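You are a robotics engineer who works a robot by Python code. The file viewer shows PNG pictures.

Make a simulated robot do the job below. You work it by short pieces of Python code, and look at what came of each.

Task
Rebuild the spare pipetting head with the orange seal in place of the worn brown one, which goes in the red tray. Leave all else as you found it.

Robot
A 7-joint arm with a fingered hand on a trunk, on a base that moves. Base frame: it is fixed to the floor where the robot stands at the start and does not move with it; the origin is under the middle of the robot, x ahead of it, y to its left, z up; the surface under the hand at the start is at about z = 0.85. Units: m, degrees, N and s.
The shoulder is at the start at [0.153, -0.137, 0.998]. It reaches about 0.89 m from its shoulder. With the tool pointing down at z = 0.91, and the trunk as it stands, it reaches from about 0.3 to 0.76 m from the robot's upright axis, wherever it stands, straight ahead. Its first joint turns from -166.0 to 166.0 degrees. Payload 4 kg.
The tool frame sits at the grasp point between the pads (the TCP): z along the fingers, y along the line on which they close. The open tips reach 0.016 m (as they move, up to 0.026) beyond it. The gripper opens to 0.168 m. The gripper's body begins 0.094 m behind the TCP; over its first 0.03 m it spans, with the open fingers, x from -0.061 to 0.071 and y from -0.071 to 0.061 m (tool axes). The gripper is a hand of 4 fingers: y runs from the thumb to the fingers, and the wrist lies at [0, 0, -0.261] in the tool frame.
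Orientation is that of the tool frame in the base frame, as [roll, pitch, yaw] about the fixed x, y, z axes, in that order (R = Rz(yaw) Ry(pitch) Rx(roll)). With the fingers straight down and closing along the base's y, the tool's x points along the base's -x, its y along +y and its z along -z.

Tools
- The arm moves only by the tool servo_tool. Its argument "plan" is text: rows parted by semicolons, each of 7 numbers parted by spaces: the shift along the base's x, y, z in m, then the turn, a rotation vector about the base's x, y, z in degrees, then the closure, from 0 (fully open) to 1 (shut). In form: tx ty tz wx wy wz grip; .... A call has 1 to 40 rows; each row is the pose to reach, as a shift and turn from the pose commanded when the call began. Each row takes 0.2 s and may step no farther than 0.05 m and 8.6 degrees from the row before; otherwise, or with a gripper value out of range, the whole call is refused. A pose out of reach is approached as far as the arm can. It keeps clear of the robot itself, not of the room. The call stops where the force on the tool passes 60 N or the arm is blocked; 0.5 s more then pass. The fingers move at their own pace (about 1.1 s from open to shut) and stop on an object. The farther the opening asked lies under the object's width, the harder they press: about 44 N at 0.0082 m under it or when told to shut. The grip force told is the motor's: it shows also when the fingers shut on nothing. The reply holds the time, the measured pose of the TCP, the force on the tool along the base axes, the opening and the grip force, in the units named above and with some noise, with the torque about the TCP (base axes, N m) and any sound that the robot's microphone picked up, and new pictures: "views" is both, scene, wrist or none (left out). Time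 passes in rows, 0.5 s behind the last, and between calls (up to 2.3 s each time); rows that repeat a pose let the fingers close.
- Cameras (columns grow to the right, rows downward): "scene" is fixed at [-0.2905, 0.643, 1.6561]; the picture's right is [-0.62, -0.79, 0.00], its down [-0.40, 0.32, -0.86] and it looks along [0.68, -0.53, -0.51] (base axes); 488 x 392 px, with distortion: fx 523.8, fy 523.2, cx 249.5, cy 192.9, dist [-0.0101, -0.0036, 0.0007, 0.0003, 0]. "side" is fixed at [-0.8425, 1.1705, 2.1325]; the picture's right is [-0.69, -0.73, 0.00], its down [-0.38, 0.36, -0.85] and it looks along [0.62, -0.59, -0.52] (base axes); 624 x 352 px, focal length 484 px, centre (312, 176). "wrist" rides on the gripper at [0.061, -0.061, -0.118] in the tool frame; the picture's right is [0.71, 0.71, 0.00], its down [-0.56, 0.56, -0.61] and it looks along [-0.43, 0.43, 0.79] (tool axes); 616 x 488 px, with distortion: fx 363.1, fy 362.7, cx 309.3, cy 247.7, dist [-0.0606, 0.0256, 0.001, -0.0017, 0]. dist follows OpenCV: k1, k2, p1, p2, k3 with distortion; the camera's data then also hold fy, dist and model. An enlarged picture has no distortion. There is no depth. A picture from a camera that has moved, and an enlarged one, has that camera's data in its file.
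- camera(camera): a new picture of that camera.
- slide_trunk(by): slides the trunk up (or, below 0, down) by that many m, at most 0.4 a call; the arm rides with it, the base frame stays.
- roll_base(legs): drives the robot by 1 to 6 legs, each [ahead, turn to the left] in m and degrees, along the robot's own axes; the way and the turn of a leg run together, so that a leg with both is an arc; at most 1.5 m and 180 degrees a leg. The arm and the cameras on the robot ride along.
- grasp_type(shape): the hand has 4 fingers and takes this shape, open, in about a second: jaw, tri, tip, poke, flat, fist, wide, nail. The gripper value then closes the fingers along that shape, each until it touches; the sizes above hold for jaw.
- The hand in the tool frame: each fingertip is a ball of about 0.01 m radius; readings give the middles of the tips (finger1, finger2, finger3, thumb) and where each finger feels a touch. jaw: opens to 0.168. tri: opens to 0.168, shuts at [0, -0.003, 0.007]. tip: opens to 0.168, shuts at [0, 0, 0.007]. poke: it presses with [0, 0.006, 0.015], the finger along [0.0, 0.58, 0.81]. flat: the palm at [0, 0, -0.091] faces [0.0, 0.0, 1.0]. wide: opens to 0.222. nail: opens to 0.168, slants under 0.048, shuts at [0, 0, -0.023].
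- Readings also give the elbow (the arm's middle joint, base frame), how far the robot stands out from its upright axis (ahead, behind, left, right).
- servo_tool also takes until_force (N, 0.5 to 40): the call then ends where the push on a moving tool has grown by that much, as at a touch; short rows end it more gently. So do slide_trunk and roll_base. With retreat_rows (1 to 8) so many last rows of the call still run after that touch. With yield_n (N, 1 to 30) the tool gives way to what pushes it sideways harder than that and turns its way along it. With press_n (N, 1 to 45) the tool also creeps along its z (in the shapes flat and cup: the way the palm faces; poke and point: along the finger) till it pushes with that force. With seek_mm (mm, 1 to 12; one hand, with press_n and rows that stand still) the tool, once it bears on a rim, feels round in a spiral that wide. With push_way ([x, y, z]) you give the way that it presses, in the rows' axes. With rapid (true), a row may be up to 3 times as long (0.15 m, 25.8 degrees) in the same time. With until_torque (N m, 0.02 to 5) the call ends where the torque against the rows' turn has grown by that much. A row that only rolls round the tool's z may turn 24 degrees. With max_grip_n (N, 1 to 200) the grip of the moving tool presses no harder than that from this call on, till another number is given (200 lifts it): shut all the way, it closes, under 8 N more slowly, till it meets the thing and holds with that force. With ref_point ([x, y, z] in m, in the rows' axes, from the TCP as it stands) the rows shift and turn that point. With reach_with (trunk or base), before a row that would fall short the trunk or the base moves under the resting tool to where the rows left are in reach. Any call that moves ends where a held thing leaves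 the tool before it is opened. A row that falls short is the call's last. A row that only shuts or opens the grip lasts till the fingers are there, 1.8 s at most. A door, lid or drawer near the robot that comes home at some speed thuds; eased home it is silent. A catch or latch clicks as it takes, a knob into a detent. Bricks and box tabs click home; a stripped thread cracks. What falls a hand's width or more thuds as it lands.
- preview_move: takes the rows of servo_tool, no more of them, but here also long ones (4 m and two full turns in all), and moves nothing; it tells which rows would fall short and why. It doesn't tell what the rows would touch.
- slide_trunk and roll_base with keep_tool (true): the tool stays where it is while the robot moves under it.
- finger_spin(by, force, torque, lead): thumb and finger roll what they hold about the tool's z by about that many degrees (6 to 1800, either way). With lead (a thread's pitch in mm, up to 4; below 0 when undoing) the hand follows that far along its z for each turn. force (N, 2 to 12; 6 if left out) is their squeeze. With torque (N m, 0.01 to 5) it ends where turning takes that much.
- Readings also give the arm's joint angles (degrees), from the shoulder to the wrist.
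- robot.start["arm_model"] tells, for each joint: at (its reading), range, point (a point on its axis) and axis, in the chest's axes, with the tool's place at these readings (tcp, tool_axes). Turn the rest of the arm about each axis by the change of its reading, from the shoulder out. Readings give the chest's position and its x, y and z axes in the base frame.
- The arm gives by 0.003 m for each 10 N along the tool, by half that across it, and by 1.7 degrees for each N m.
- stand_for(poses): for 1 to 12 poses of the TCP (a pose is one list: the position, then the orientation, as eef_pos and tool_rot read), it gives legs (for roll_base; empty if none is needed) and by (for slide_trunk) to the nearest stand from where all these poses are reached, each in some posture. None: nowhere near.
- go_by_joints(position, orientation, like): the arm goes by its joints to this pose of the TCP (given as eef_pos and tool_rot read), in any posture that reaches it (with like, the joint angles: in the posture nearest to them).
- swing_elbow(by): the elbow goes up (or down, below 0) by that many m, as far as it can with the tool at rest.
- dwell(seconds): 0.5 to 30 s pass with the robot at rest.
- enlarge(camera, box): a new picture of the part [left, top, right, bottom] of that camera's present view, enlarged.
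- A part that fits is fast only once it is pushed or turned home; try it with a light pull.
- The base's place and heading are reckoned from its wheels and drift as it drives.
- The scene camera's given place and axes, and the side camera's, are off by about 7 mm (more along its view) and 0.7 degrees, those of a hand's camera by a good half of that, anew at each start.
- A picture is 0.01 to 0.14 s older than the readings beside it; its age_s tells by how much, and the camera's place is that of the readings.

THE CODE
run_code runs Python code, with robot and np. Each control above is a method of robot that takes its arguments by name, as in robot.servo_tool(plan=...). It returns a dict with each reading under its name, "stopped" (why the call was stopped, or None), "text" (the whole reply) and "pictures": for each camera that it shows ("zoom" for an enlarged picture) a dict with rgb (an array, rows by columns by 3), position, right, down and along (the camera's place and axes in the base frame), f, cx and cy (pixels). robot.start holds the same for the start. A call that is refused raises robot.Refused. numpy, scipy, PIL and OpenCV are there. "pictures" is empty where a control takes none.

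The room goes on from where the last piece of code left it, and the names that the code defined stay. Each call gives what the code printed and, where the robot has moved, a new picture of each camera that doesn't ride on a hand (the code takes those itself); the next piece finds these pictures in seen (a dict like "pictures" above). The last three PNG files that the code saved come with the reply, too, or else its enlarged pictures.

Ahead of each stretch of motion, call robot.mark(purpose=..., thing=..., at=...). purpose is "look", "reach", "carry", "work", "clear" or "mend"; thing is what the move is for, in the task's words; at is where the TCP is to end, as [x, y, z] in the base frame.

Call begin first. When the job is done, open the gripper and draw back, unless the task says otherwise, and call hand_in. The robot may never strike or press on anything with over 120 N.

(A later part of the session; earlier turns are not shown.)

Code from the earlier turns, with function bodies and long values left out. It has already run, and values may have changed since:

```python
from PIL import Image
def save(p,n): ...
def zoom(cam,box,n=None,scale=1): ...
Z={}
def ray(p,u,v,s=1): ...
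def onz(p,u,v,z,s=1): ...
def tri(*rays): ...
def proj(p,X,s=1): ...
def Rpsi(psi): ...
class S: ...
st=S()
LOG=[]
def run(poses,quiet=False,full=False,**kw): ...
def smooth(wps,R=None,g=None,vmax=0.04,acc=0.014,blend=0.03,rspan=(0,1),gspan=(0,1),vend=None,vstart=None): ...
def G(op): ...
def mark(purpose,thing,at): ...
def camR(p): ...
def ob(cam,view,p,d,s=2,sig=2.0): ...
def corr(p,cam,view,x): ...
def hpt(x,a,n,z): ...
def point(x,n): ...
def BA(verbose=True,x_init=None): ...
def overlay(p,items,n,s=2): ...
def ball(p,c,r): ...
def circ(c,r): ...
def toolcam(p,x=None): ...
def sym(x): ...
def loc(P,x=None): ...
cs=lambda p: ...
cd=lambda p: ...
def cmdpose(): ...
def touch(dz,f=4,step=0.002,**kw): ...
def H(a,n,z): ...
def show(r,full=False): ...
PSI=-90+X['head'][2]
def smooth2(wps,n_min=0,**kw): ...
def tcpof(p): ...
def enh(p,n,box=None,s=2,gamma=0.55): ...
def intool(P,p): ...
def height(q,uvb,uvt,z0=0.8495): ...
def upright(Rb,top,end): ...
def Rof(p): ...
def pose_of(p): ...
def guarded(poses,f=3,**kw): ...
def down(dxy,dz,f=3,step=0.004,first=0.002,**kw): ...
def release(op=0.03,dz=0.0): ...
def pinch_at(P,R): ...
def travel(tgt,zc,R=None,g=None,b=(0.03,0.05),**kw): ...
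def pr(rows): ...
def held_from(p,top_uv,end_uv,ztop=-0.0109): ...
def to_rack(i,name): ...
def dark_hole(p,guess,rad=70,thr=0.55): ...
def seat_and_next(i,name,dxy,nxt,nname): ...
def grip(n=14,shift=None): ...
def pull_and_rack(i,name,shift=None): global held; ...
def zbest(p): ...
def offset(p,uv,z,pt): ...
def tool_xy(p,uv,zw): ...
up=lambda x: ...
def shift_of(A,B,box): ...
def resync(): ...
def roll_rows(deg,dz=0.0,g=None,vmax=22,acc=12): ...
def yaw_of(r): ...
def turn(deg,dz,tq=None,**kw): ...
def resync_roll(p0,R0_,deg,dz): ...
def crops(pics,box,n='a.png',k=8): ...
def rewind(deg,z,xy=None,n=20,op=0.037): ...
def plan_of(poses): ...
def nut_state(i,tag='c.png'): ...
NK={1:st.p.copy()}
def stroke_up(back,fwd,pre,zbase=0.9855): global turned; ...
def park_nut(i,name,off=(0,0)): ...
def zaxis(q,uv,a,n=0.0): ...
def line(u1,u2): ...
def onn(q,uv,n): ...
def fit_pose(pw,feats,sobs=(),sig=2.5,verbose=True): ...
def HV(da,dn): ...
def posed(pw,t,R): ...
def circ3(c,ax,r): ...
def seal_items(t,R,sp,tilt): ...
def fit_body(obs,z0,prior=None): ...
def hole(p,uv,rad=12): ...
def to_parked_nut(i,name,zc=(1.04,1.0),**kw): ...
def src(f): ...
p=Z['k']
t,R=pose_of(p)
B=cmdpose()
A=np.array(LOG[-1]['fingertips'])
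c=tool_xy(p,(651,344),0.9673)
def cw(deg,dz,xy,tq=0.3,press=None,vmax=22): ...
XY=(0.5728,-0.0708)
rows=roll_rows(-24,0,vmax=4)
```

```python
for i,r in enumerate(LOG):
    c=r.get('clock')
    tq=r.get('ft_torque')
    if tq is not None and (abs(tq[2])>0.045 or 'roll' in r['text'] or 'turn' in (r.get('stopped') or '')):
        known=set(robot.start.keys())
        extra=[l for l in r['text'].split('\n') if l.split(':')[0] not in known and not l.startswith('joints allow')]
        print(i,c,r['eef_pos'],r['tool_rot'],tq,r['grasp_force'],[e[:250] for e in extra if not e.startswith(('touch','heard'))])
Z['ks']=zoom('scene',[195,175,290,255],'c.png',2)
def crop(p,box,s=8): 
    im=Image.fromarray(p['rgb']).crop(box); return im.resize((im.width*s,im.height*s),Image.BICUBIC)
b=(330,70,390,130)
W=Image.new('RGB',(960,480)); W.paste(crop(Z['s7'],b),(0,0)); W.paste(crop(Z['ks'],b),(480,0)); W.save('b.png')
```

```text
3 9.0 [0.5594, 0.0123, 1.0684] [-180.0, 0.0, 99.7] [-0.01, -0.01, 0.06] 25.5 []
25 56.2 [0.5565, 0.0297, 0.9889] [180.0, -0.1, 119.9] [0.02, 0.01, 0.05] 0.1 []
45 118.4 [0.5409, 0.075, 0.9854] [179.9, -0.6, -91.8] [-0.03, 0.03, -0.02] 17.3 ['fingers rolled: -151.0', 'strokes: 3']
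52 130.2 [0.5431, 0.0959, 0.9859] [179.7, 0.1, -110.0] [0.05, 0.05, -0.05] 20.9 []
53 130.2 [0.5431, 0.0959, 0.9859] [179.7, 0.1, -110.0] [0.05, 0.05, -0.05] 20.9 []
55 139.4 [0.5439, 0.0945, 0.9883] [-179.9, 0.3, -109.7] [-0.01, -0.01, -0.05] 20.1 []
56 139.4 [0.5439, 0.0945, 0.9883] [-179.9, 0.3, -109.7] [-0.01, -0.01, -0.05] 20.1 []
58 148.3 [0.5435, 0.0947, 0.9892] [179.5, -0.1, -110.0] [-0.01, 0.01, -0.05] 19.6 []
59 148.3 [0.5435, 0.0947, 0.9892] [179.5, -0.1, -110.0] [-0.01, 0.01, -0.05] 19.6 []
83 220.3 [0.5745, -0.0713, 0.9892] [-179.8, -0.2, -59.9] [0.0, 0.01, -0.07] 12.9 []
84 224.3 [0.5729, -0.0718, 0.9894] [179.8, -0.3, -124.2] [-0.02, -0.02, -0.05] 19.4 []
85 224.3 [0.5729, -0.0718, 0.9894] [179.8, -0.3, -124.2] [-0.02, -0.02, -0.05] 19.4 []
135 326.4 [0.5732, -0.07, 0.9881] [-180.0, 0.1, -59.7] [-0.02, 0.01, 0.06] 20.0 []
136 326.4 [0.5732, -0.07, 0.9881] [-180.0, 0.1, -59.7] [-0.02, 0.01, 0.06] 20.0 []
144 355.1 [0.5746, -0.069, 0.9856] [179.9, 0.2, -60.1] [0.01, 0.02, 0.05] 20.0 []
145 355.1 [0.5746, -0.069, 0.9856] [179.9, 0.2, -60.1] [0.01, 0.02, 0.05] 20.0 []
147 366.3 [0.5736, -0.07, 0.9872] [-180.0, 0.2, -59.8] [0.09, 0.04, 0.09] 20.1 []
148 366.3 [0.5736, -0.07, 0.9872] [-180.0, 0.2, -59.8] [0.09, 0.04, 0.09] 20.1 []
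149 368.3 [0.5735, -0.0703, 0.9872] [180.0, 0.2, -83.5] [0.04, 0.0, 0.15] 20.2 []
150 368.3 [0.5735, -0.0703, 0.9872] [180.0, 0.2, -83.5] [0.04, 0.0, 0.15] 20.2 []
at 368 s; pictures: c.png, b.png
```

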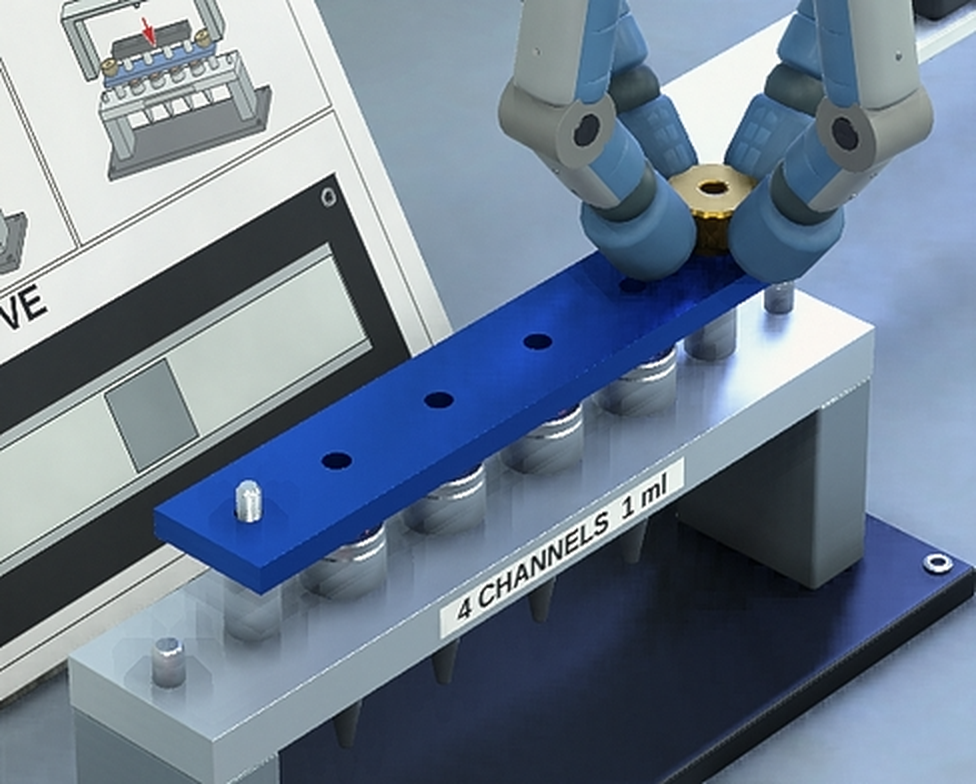

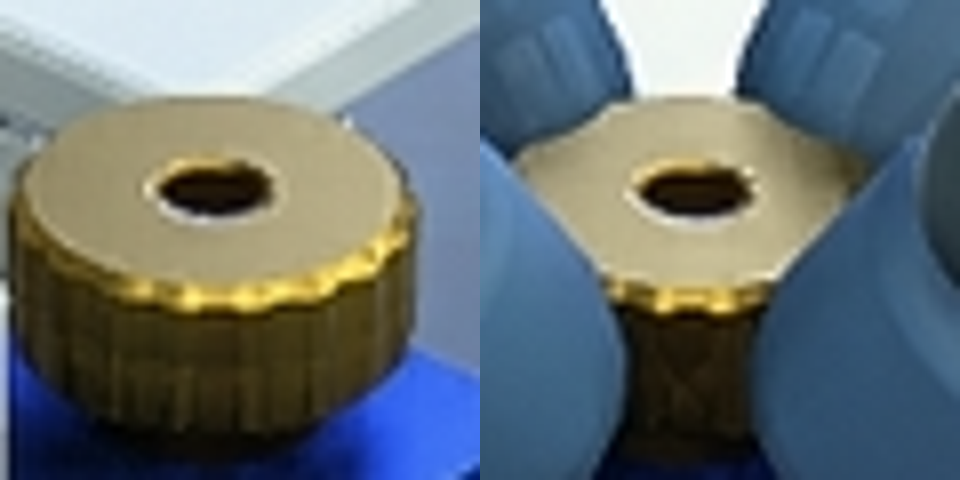

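```python
r=rewind(90,0.9870,(0.5730,-0.0707))
r=cw(70,0,(0.5730,-0.0707),tq=0.22,vmax=4)
Z['k2']=zoom('wrist',[200,120,420,300],'a.png',2)
Z['ks']=zoom('scene',[195,175,290,255],'c.png',2)
```

```text
cmd [ 0.573  -0.0707  0.987 ] | clock=372.0 eef_pos=[0.5744, -0.0711, 0.9866] tool_rot=[-180.0, -0.3, 6.2] contact_force=[-0.4, 0.5, -0.1] ft_torque=[-0.01, 0.01, 0.07] opening=0.0218 grasp_force=19.9 fingertips=[[0.0206, -0.0006, 0.0059], [0.0002, 0.0187, 0.0061], [-0.02, -0.0006, 0.0066], [-0.0001, -0.0209, 0.0074]] touch=[[0.0127, -0.0002, 0.0063], [-0.0014, 0.0123, 0.0062], [-0.0127, -0.002, 0.0071], [0.001, -0.0137, 0.0069]]
   commanded turn -40.78439301125487 measured -40.15243028558934
cmd [ 0.5729 -0.0708  0.987 ] | clock=377.5 eef_pos=[0.5731, -0.0715, 0.9873] tool_rot=[-179.9, 0.3, -34.1] contact_force=[-1.8, 0.7, -0.8] ft_torque=[0.02, 0.0, 0.23] opening=0.0218 grasp_force=19.8 fingertips=[[0.0188, 0.0002, 0.0058], [0.0002, 0.0182, 0.0068], [-0.0191, -0.0001, 0.0068], [-0.0007, -0.0201, 0.007]] touch=[[0.0125, -0.0001, 0.006], [-0.0012, 0.0113, 0.0061], [-0.0134, -0.0015, 0.0058], [0.0007, -0.0139, 0.0053]]
    stopped in row 11: the torque grew by the amount asked; the commanded pose is now the measured one
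   joints [-4.4, 18.3, 9.8, 103.0, -0.6, 67.3, 110.8]
at 378 s; pictures: scene, side, a.png, c.png
```

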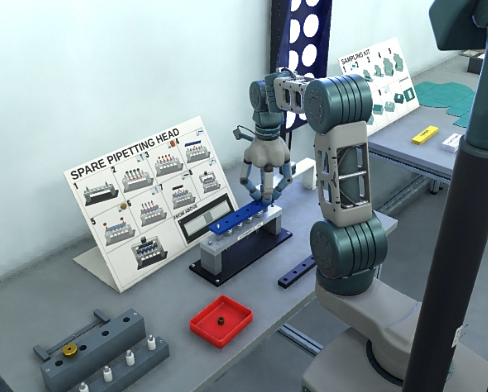

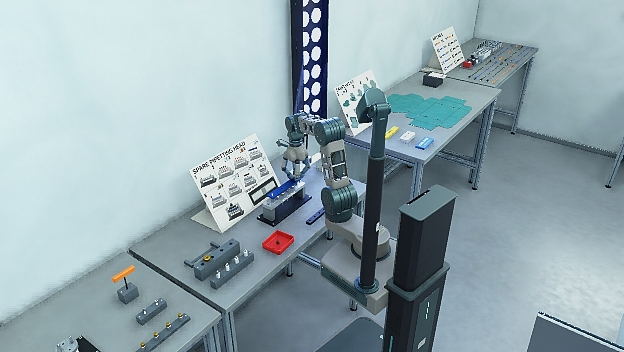

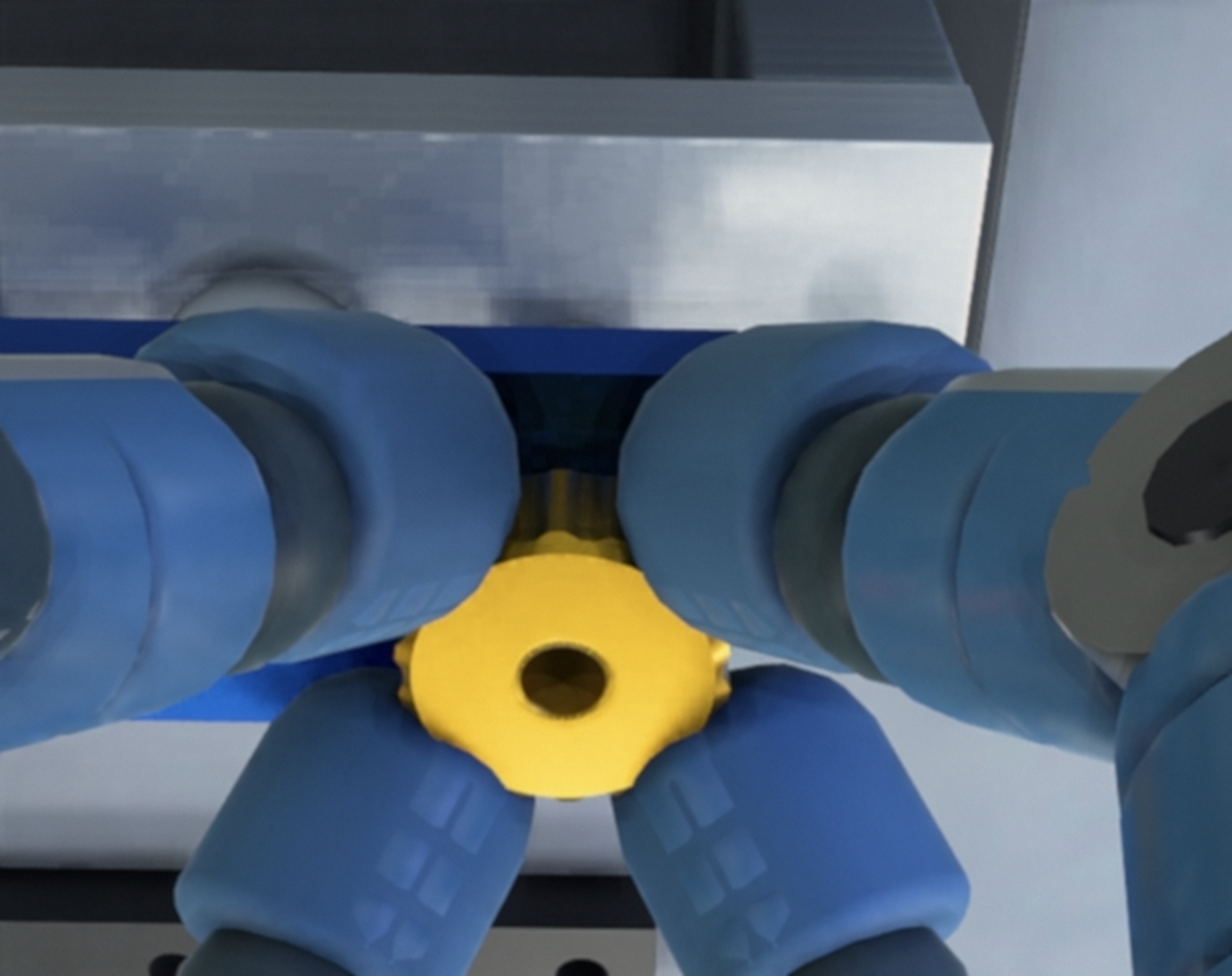

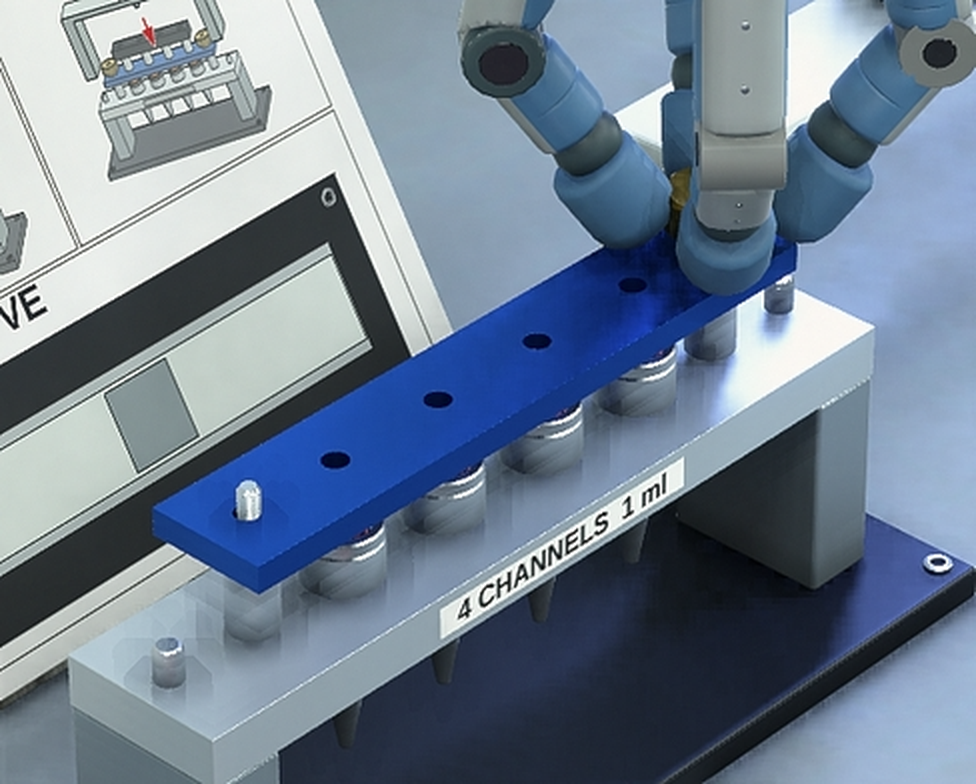

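```python
def crop(p,box,s=8): 
    im=Image.fromarray(p['rgb']).crop(box); return im.resize((im.width*s,im.height*s),Image.BICUBIC)
b=(65,205,205,310)
W=Image.new('RGB',(1400,525)); W.paste(crop(Z['s7'],b,5),(0,0)); W.paste(crop(Z['ks'],b,5),(700,0)); W.save('b.png')
print(Z['s7']['rgb'].shape,Z['ks']['rgb'].shape)
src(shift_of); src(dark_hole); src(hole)
print(st.p,st.R)
```

```text
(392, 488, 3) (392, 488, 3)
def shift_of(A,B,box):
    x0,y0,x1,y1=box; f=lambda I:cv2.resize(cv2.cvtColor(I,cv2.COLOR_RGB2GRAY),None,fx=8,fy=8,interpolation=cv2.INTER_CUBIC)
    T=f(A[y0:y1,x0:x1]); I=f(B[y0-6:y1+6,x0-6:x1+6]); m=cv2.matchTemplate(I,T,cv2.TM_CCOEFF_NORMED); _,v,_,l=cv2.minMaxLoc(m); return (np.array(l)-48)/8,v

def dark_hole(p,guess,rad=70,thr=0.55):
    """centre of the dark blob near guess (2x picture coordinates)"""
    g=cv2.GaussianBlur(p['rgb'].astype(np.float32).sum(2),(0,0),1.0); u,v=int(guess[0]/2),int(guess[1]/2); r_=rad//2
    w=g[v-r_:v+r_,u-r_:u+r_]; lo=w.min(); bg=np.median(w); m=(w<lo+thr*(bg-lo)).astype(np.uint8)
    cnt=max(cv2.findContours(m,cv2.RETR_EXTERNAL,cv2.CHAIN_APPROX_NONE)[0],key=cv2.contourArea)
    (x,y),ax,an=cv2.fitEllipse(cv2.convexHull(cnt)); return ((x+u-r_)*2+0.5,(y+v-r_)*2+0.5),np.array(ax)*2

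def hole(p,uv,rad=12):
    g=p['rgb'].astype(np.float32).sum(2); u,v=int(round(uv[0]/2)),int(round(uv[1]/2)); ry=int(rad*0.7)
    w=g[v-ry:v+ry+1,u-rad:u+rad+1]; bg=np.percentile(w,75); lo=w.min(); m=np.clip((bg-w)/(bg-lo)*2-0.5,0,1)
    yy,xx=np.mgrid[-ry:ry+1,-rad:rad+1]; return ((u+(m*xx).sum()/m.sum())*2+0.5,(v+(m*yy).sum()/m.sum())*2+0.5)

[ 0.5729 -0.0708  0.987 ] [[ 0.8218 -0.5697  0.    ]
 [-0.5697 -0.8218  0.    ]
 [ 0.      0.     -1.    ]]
at 378 s; pictures: b.png
```

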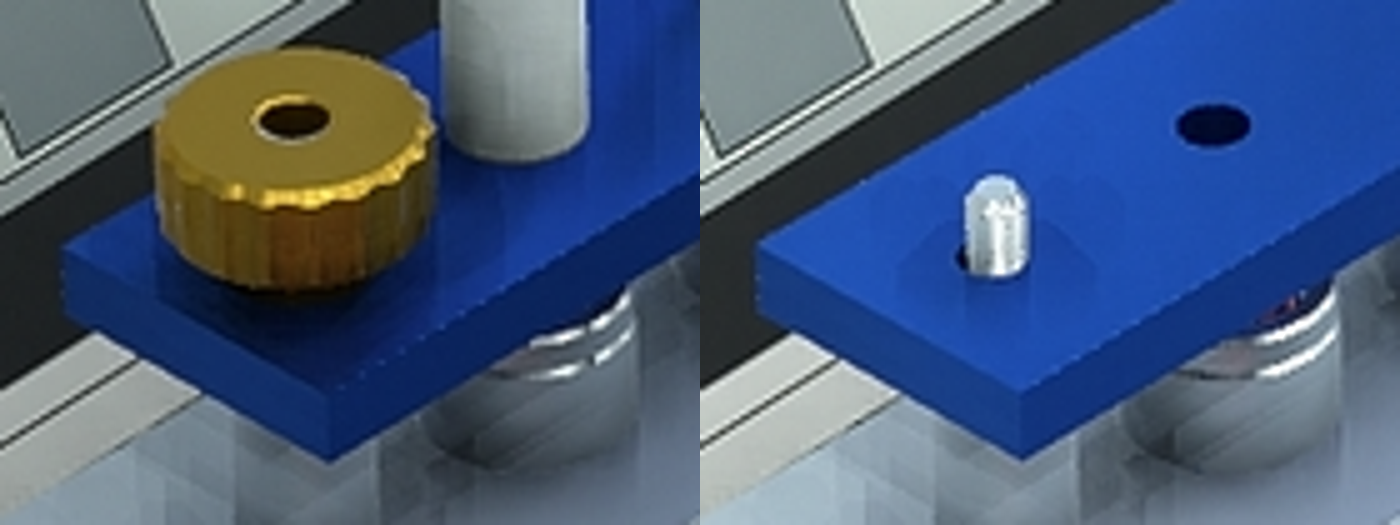

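```python
mark('clear','right thumb nut',st.p)
r=release(0.04)
print(NK)
to_parked_nut(1,'left thumb nut',rspan=(0.04,0.85))
```

```text
cmd [ 0.5729 -0.0708  0.987 ] | clock=378.7 eef_pos=[0.5734, -0.0715, 0.9874] tool_rot=[180.0, 0.1, -34.5] contact_force=[0.2, -0.1, 0.1] ft_torque=[-0.02, 0.01, -0.01] opening=0.0404 grasp_force=0.1 fingertips=[[0.0288, -0.0006, 0.0071], [0.0004, 0.0294, 0.0064], [-0.0301, 0.0008, 0.007], [0.0001, -0.0301, 0.0073]]
    mean force: [-0.6, 0.18, 0.1]
{1: array([0.4429, 0.4989, 0.9231]), 2: array([0.4603, 0.4001, 0.9221])}
29 every row is in reach
fingertips at the 
cmd [0.4429 0.4989 0.9242] | clock=384.8 eef_pos=[0.4433, 0.4989, 0.926] tool_rot=[-180.0, 0.1, 120.3] contact_force=[-0.2, 0.1, 0.0] ft_torque=[-0.01, 0.0, 0.01] opening=0.0402 grasp_force=0.1 fingertips=[[0.0288, -0.0006, 0.0071], [0.0004, 0.0294, 0.0064], [-0.0301, 0.0008, 0.007], [0.0001, -0.0301, 0.0073]]
[ 0.499  -0.0301  0.9267] [ 0.4999 -0.0302  0.9242]
at 385 s; pictures: scene, side, a.png, c.png
```

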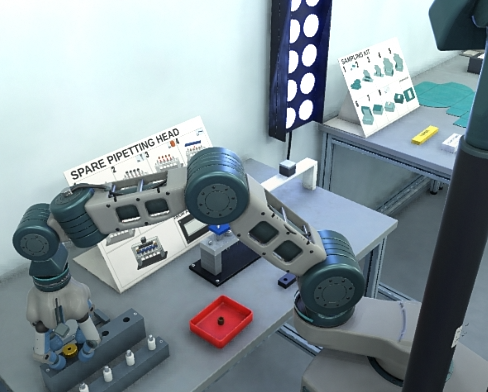

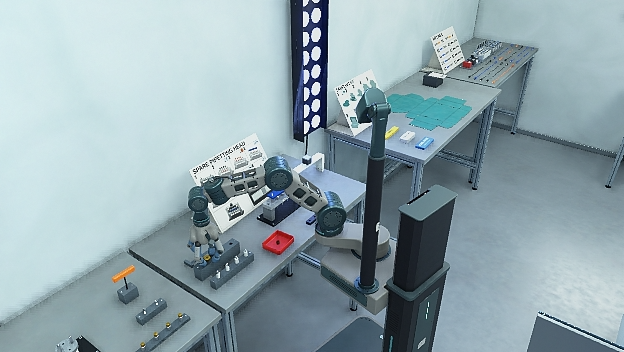

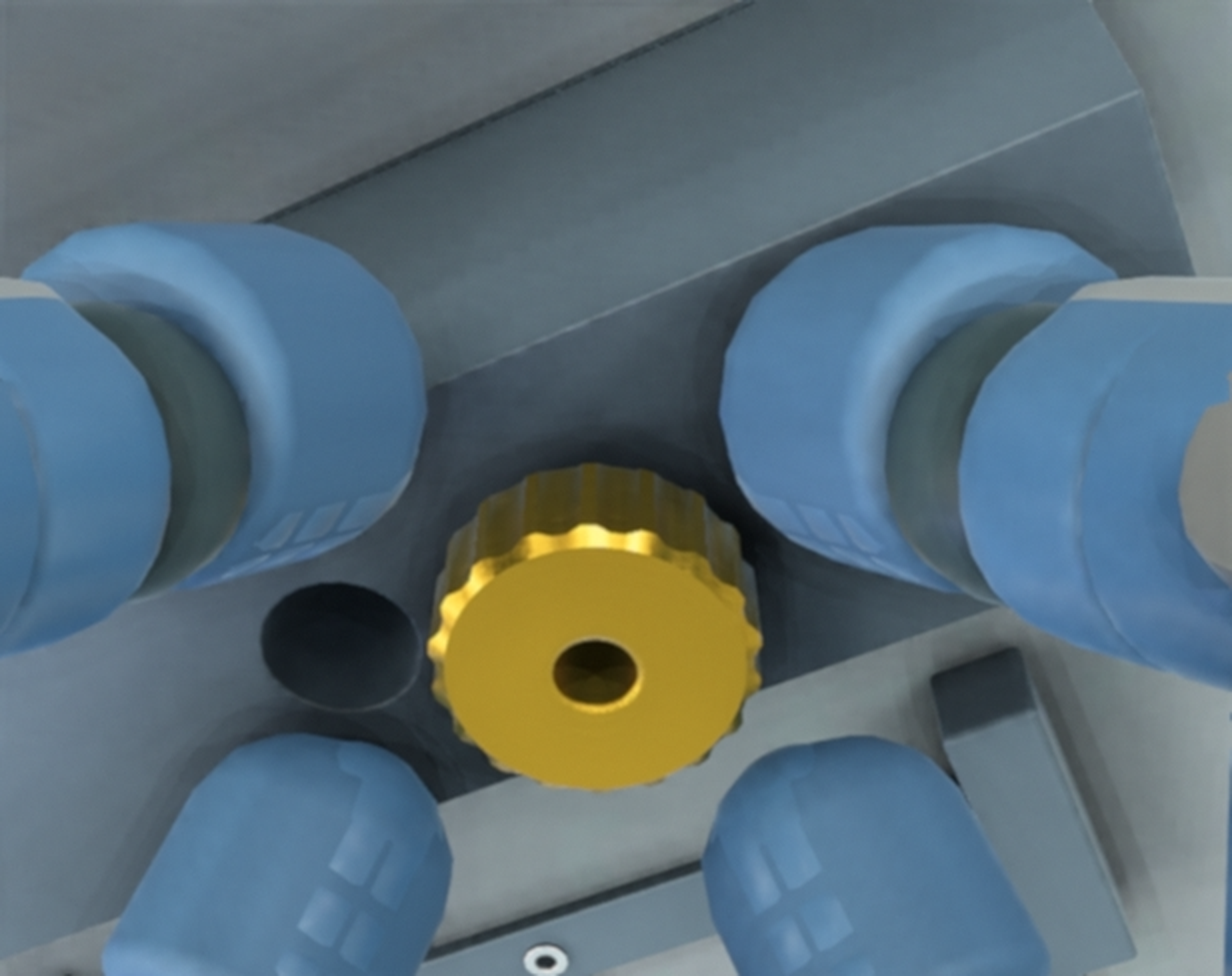

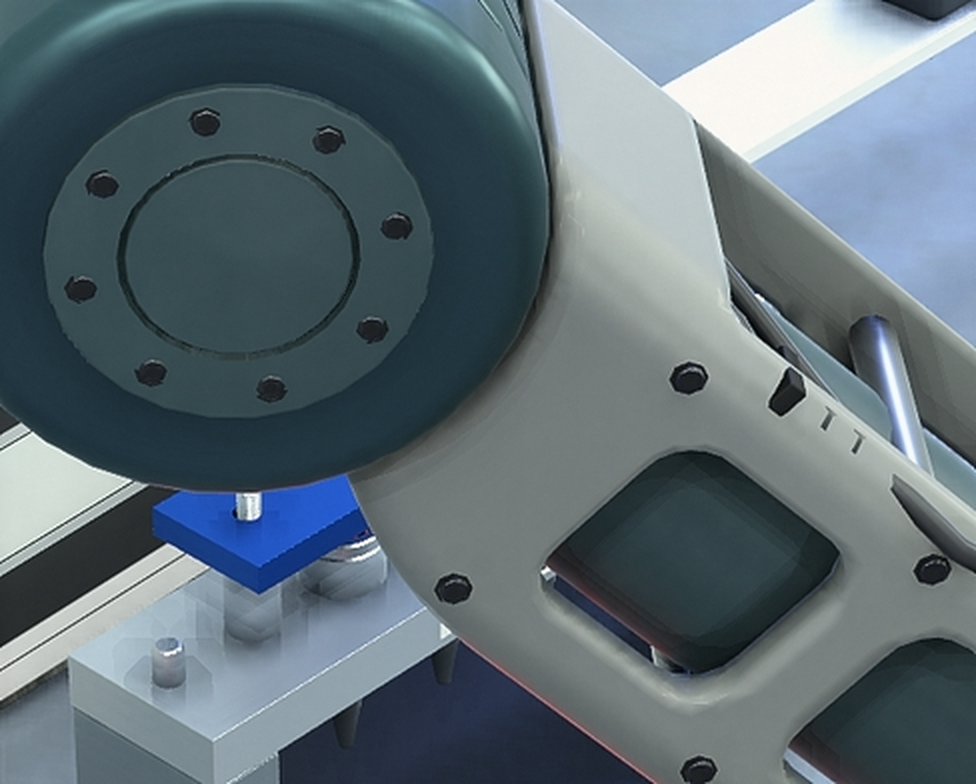

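```python
q=toolcam(Z['k'])
for zt in (0.0025,0.0035,0.0045): print(zt,onz(q,596,676,zt,2), np.linalg.norm(onz(q,428,660,zt+0.001,2)-onz(q,763,655,zt+0.001,2)))
print(np.linalg.norm(onz(q,410,685,0.0035,2)-onz(q,747,685,0.0035,2)))
n=onz(q,596,676,0.0037,2)
r=grip(20,shift=n[:2])
Z['g']=zoom('wrist',[200,120,420,300],'a.png',2)
RS1=Rpsi(PSI+20+130)
tgt=np.array([0.5437,0.0952,0.999])
rows=travel(tgt,(1.0,1.035),R=RS1,b=(0.04,0.03),vend=0.005,rspan=(0.1,0.85)); print(len(rows),robot.preview_move(plan=plan_of(rows))['text'][:60])
```

```text
0.0025 [ 0.0023 -0.0001  0.0025] 0.02592448656377541
0.0035 [0.0017 0.0004 0.0035] 0.026139098743184146
0.0045 [0.0012 0.001  0.0045] 0.026353710922592893
0.02635508296902262
cmd [0.4426 0.5006 0.9242] | clock=386.3 eef_pos=[0.4425, 0.5, 0.9248] tool_rot=[-180.0, 0.1, 120.3] contact_force=[0.2, -0.2, -0.9] ft_torque=[-0.05, -0.01, 0.01] opening=0.0203 grasp_force=20.2 fingertips=[[0.0186, 0.0001, 0.0064], [0.0003, 0.0194, 0.0063], [-0.019, -0.0004, 0.0071], [-0.0002, -0.0179, 0.0056]] touch=[[0.0126, -0.0002, 0.0056], [0.0002, 0.0134, 0.0061], [-0.013, 0.0009, 0.0076], [-0.0007, -0.0121, 0.006]]
26 every row is in reach
fingertips at the last pose, as now be
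at 386 s; pictures: scene, side, a.png
```

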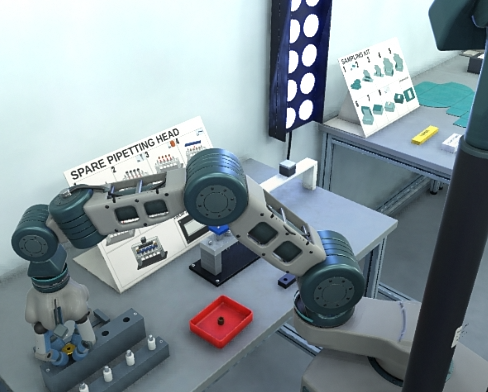

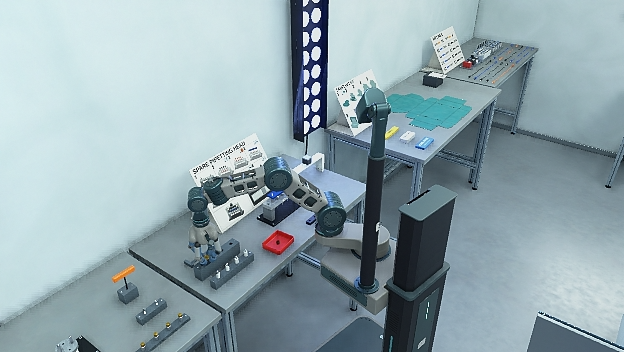

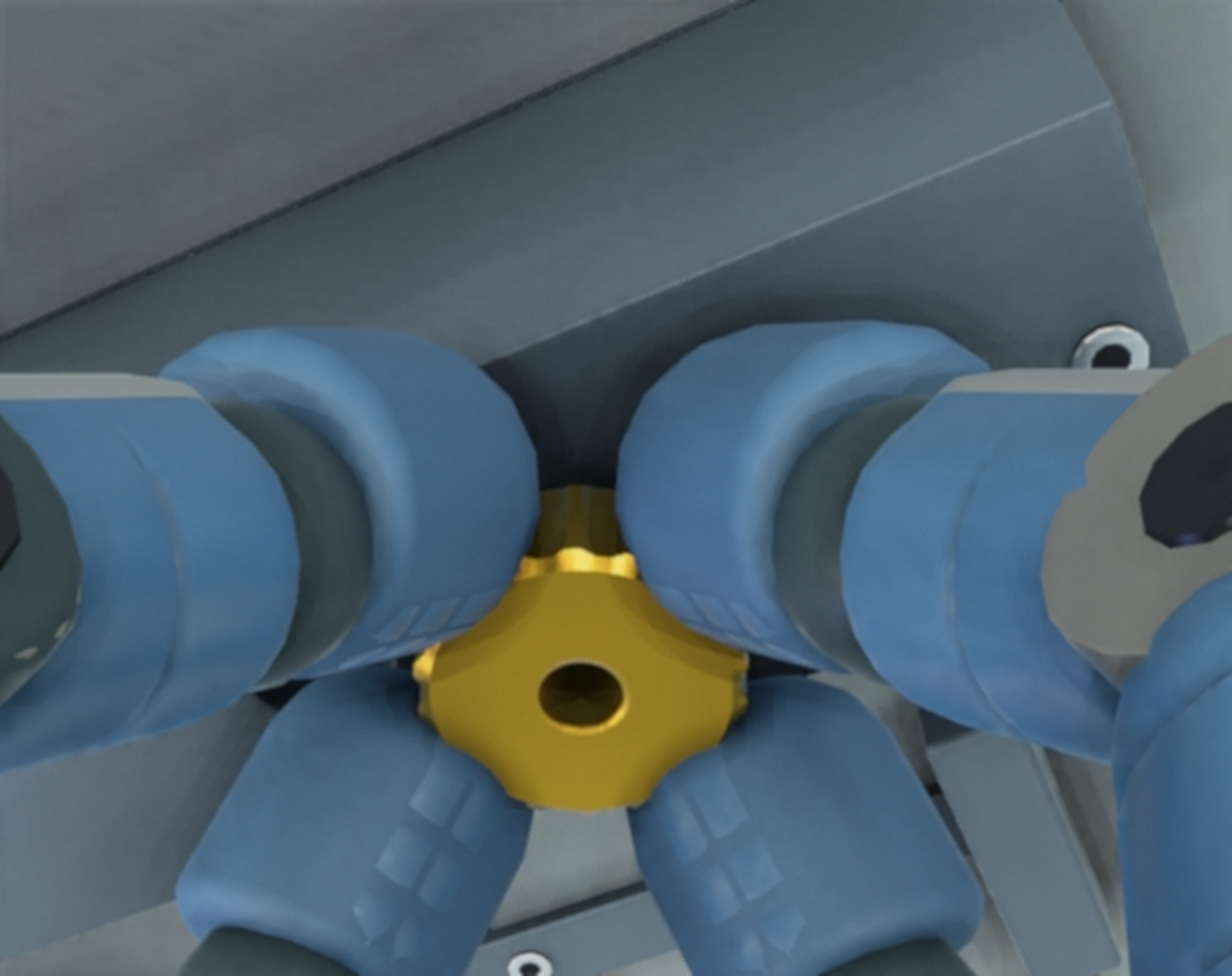

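```python
mark('carry','left thumb nut',[0.5437,0.0952,0.990])
r=run(rows); print(r['joint angles'])
Z['k']=zoom('wrist',[200,120,420,300],'a.png',2); print(loc(pose_of(Z['k'])[0]),zbest(Z['k']),loc(st.p))
Z['ks']=zoom('scene',[195,175,290,255],'c.png',2)
```

```text
cmd [0.5437 0.0952 0.999 ] | clock=391.9 eef_pos=[0.5451, 0.0955, 0.9991] tool_rot=[-179.7, 0.0, -109.7] contact_force=[-0.1, -0.5, -0.3] ft_torque=[0.03, 0.01, 0.01] opening=0.0206 grasp_force=20.2 fingertips=[[0.0185, -0.0006, 0.006], [0.0003, 0.0194, 0.0063], [-0.019, -0.0004, 0.0071], [-0.0002, -0.0179, 0.0056]] touch=[[0.013, 0.0006, 0.0061], [-0.0004, 0.0134, 0.0061], [-0.0131, -0.0003, 0.0061], [-0.0006, -0.0118, 0.0066]]
[15.3, -38.6, 7.7, 103.1, 0.4, 68.9, -137.3]
[0.0845 0.0002 0.9998] 0.9993666666666666 [ 0.0848 -0.0016  0.999 ]
at 392 s; pictures: scene, side, a.png, c.png
```

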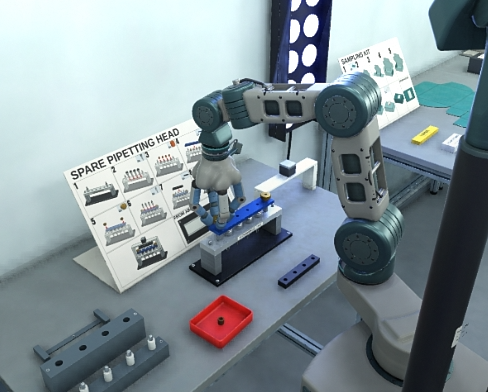

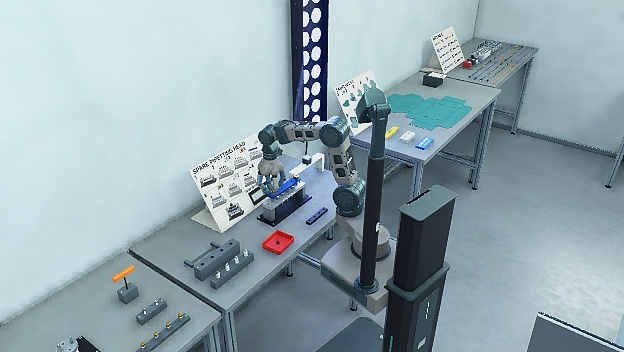

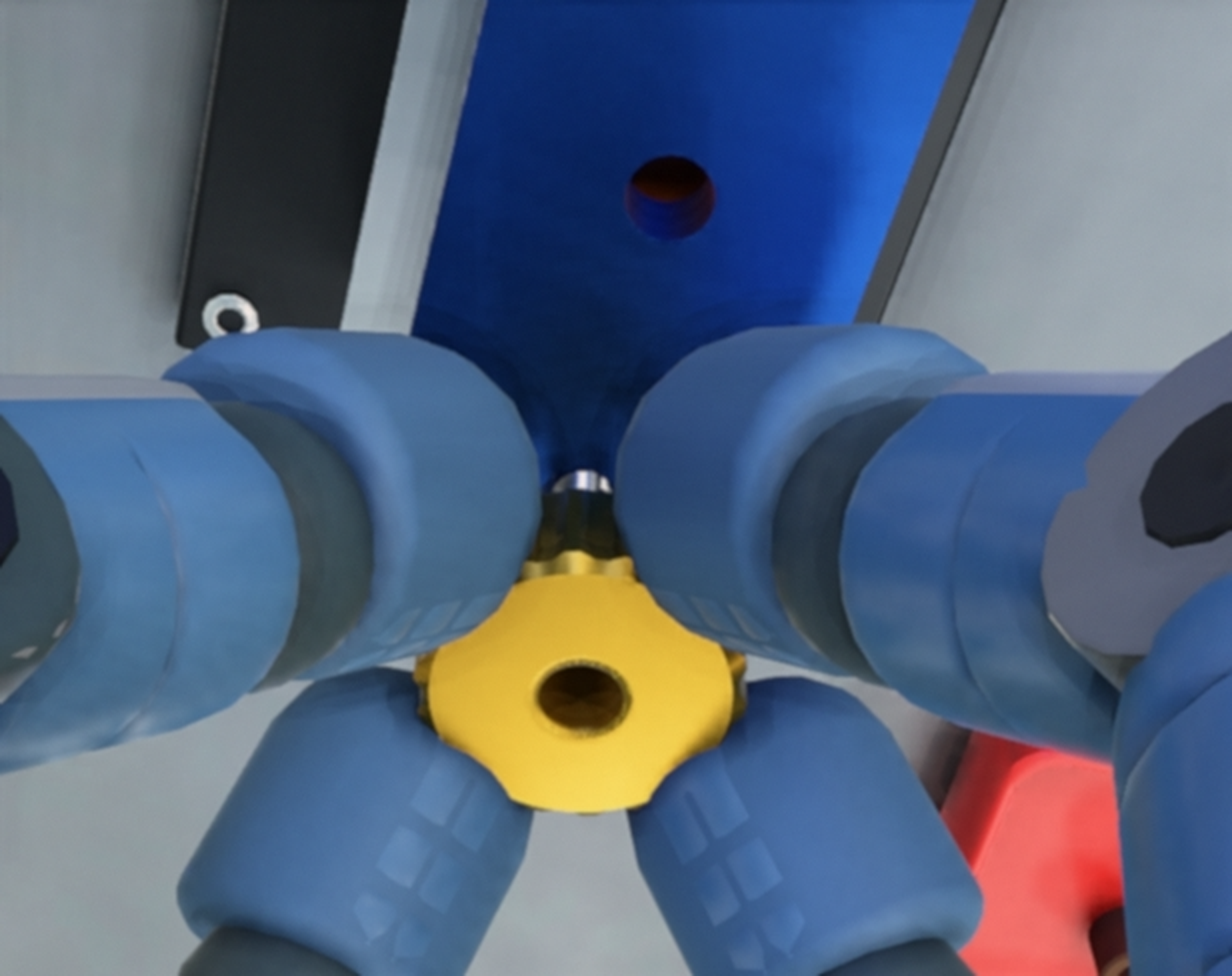

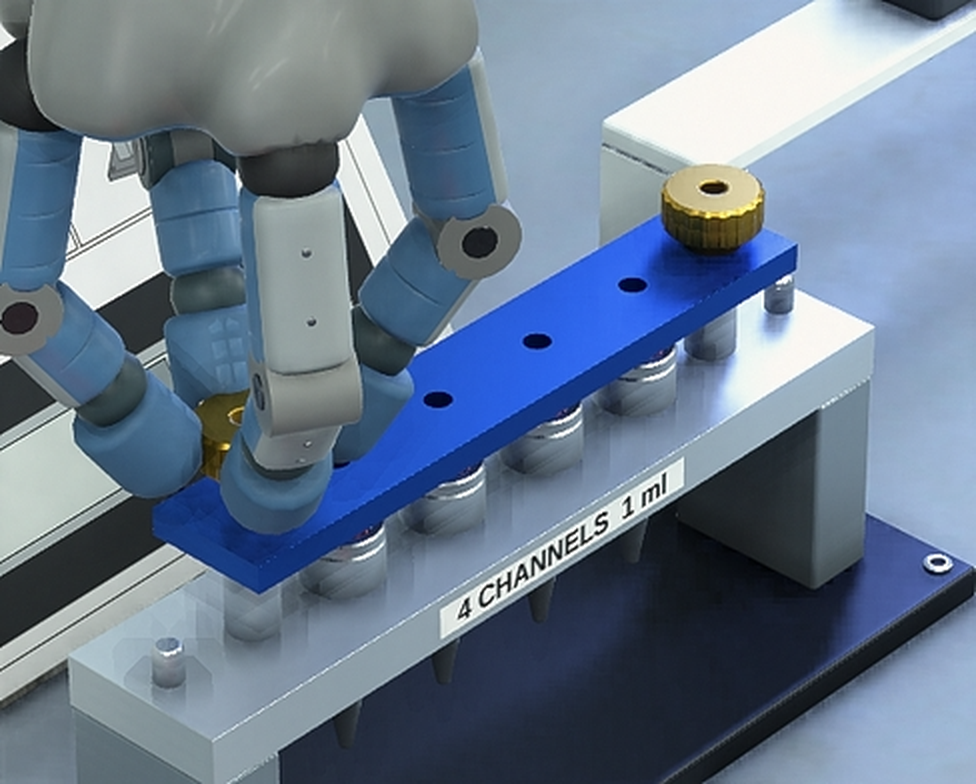

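```python
p=Z['k']; t,R=pose_of(p); q=toolcam(p)
for zt in (0.003,0.004): 
    nut=onz(q,582,697,zt,2); print('nut',nut,loc(t+R@nut))
e=tool_xy(p,(582,471),0.9673); d=np.array([-1,1,0])/np.sqrt(2); s=e-d*0.003; print('stud',s,loc(t+R@s))
h=tool_xy(p,(670,197),0.9673); print('hole1',loc(t+R@h))
for uv in [(484,5),(415,320),(972,5),(858,318)]:
    print('plate side',loc(t+R@tool_xy(p,uv,0.9673)))
for uv in [(406,5),(343,325)]:
    print('deck side',loc(t+R@tool_xy(p,uv,0.933)))
```

```text
nut [-0.0002  0.0009  0.003 ] [ 0.0851 -0.0004  0.9968]
nut [-0.0008  0.0014  0.004 ] [ 0.0858 -0.0006  0.9958]
stud [ 0.0038 -0.0036  0.0321] [0.0793 0.0016 0.9677]
hole1 [0.0554 0.0005 0.9677]
plate side [0.0443 0.0185 0.9678]
plate side [0.0716 0.0182 0.9678]
plate side [ 0.0345 -0.0174  0.9677]
plate side [ 0.0616 -0.0179  0.9676]
deck side [0.0576 0.0249 0.9335]
deck side [0.0917 0.0246 0.9335]
at 392 s; pictures: none, as the robot has not moved
```

```python
d=HV(-0.0002,0.0004)
r=down(d[:2],-0.010,f=4,step=0.003)
print(st.p, loc(st.p))
Z['k']=zoom('wrist',[200,120,420,300],'a.png',2); print(loc(pose_of(Z['k'])[0]),zbest(Z['k']))
```

```text
cmd [0.5441 0.0952 0.9905] | clock=393.6 eef_pos=[0.5441, 0.0949, 0.9917] tool_rot=[-179.7, 0.1, -109.8] contact_force=[0.4, -0.8, 0.9] ft_torque=[0.03, 0.06, -0.01] opening=0.0206 grasp_force=20.5 fingertips=[[0.0185, -0.0006, 0.006], [0.0003, 0.0194, 0.0063], [-0.019, -0.0004, 0.0071], [-0.0002, -0.0179, 0.0056]] touch=[[0.0115, 0.0007, 0.0057], [0.0007, 0.0145, 0.0055], [-0.013, 0.0001, 0.0063], [-0.0004, -0.012, 0.0069]]
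    stopped in row 4: the force on the tool changed by as much as was asked; the commanded pose now lies on the row's line, as far along as the tool got
[0.5441 0.0952 0.9905] [ 0.0847 -0.0012  0.9905]
[ 0.0836 -0.0005  0.9905] 0.9909333333333334
at 394 s; pictures: scene, side, a.png
```

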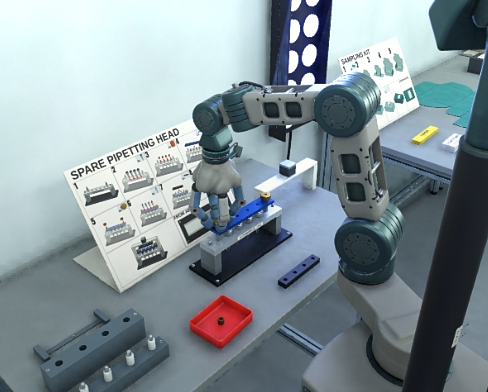

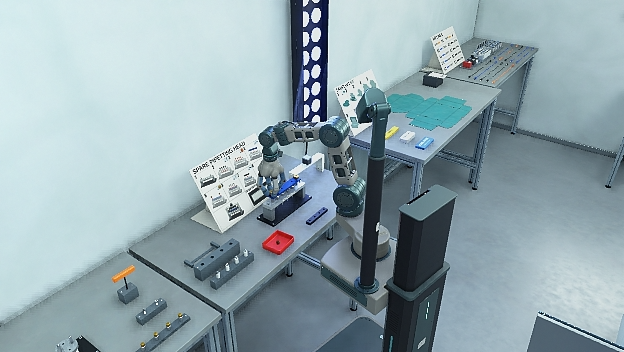

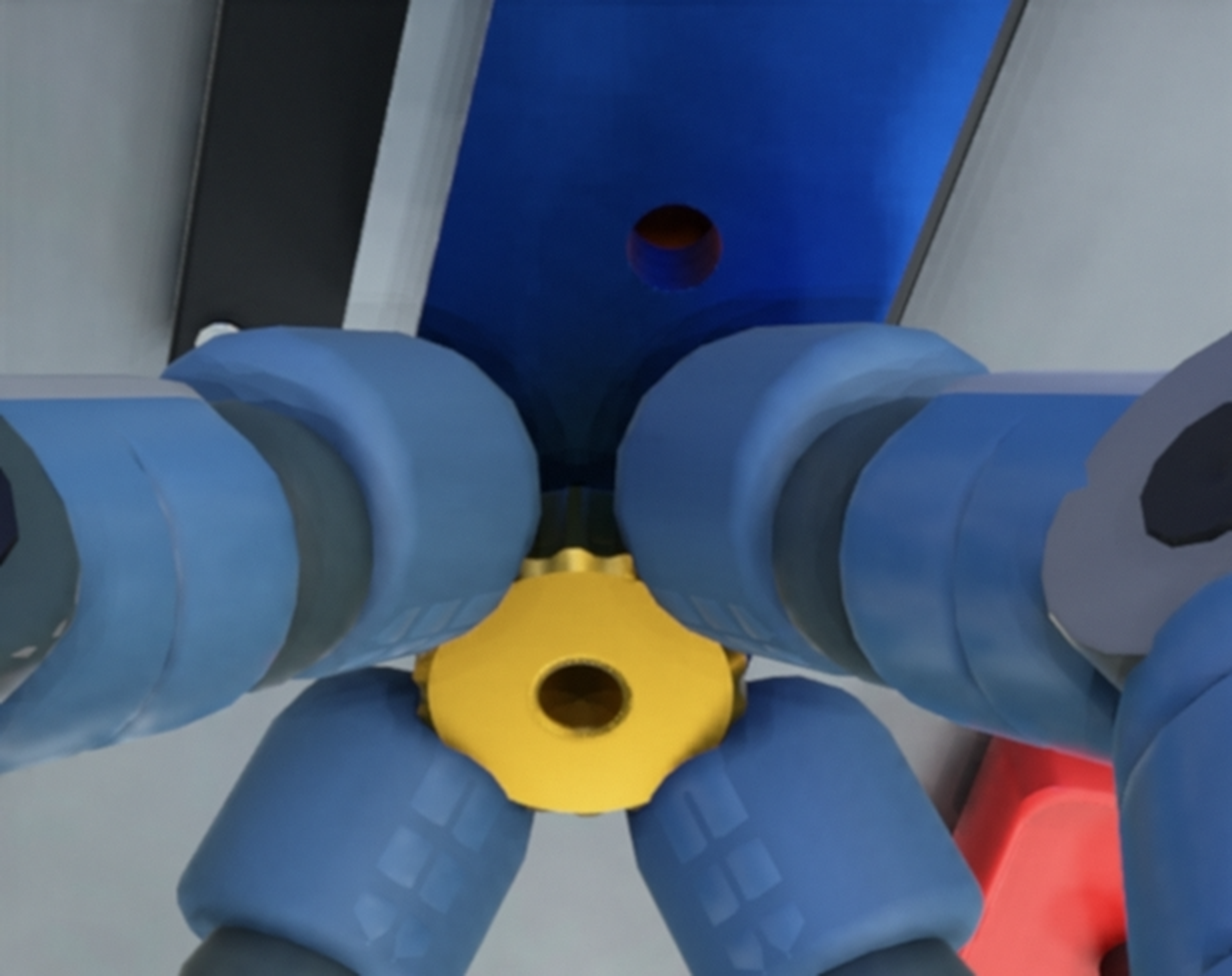

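```python
print(robot.preview_move(plan=plan_of(roll_rows(-296)))['text'][:100])
XY=(0.5441,0.0951)
mark('work','left thumb nut',[*XY,0.9870])
r=cw(296,-0.0006,XY,tq=0.35,press=4)
Z['k']=zoom('wrist',[200,120,420,300],'a.png',2); print(loc(pose_of(Z['k'])[0]),zbest(Z['k']))
Z['ks']=zoom('scene',[195,175,290,255],'c.png',2)
```

```text
every row is in reach
fingertips at the last pose, as now bent (base frame): [[0.557, 0.082, 0.984],
cmd [0.5441 0.0951 0.9873] | clock=397.4 eef_pos=[0.5444, 0.0954, 0.9887] tool_rot=[-179.6, 0.1, -46.0] contact_force=[0.6, 2.2, 3.9] ft_torque=[0.02, -0.01, 0.01] opening=0.0206 grasp_force=20.0 fingertips=[[0.0185, -0.0006, 0.006], [0.0003, 0.0194, 0.0063], [-0.0191, 0.0001, 0.006], [-0.0002, -0.0179, 0.0056]] touch=[[0.0112, 0.0002, 0.0061], [0.0003, 0.0131, 0.0059], [-0.0129, -0.0004, 0.0058], [0.0001, -0.0126, 0.0054]]
   joints [-24.5, 20.6, 4.6, 108.9, -1.2, 66.3, 141.0]
[0.0841 0.0006 0.9891] 0.9884416666666667
at 397 s; pictures: scene, side, a.png, c.png
```

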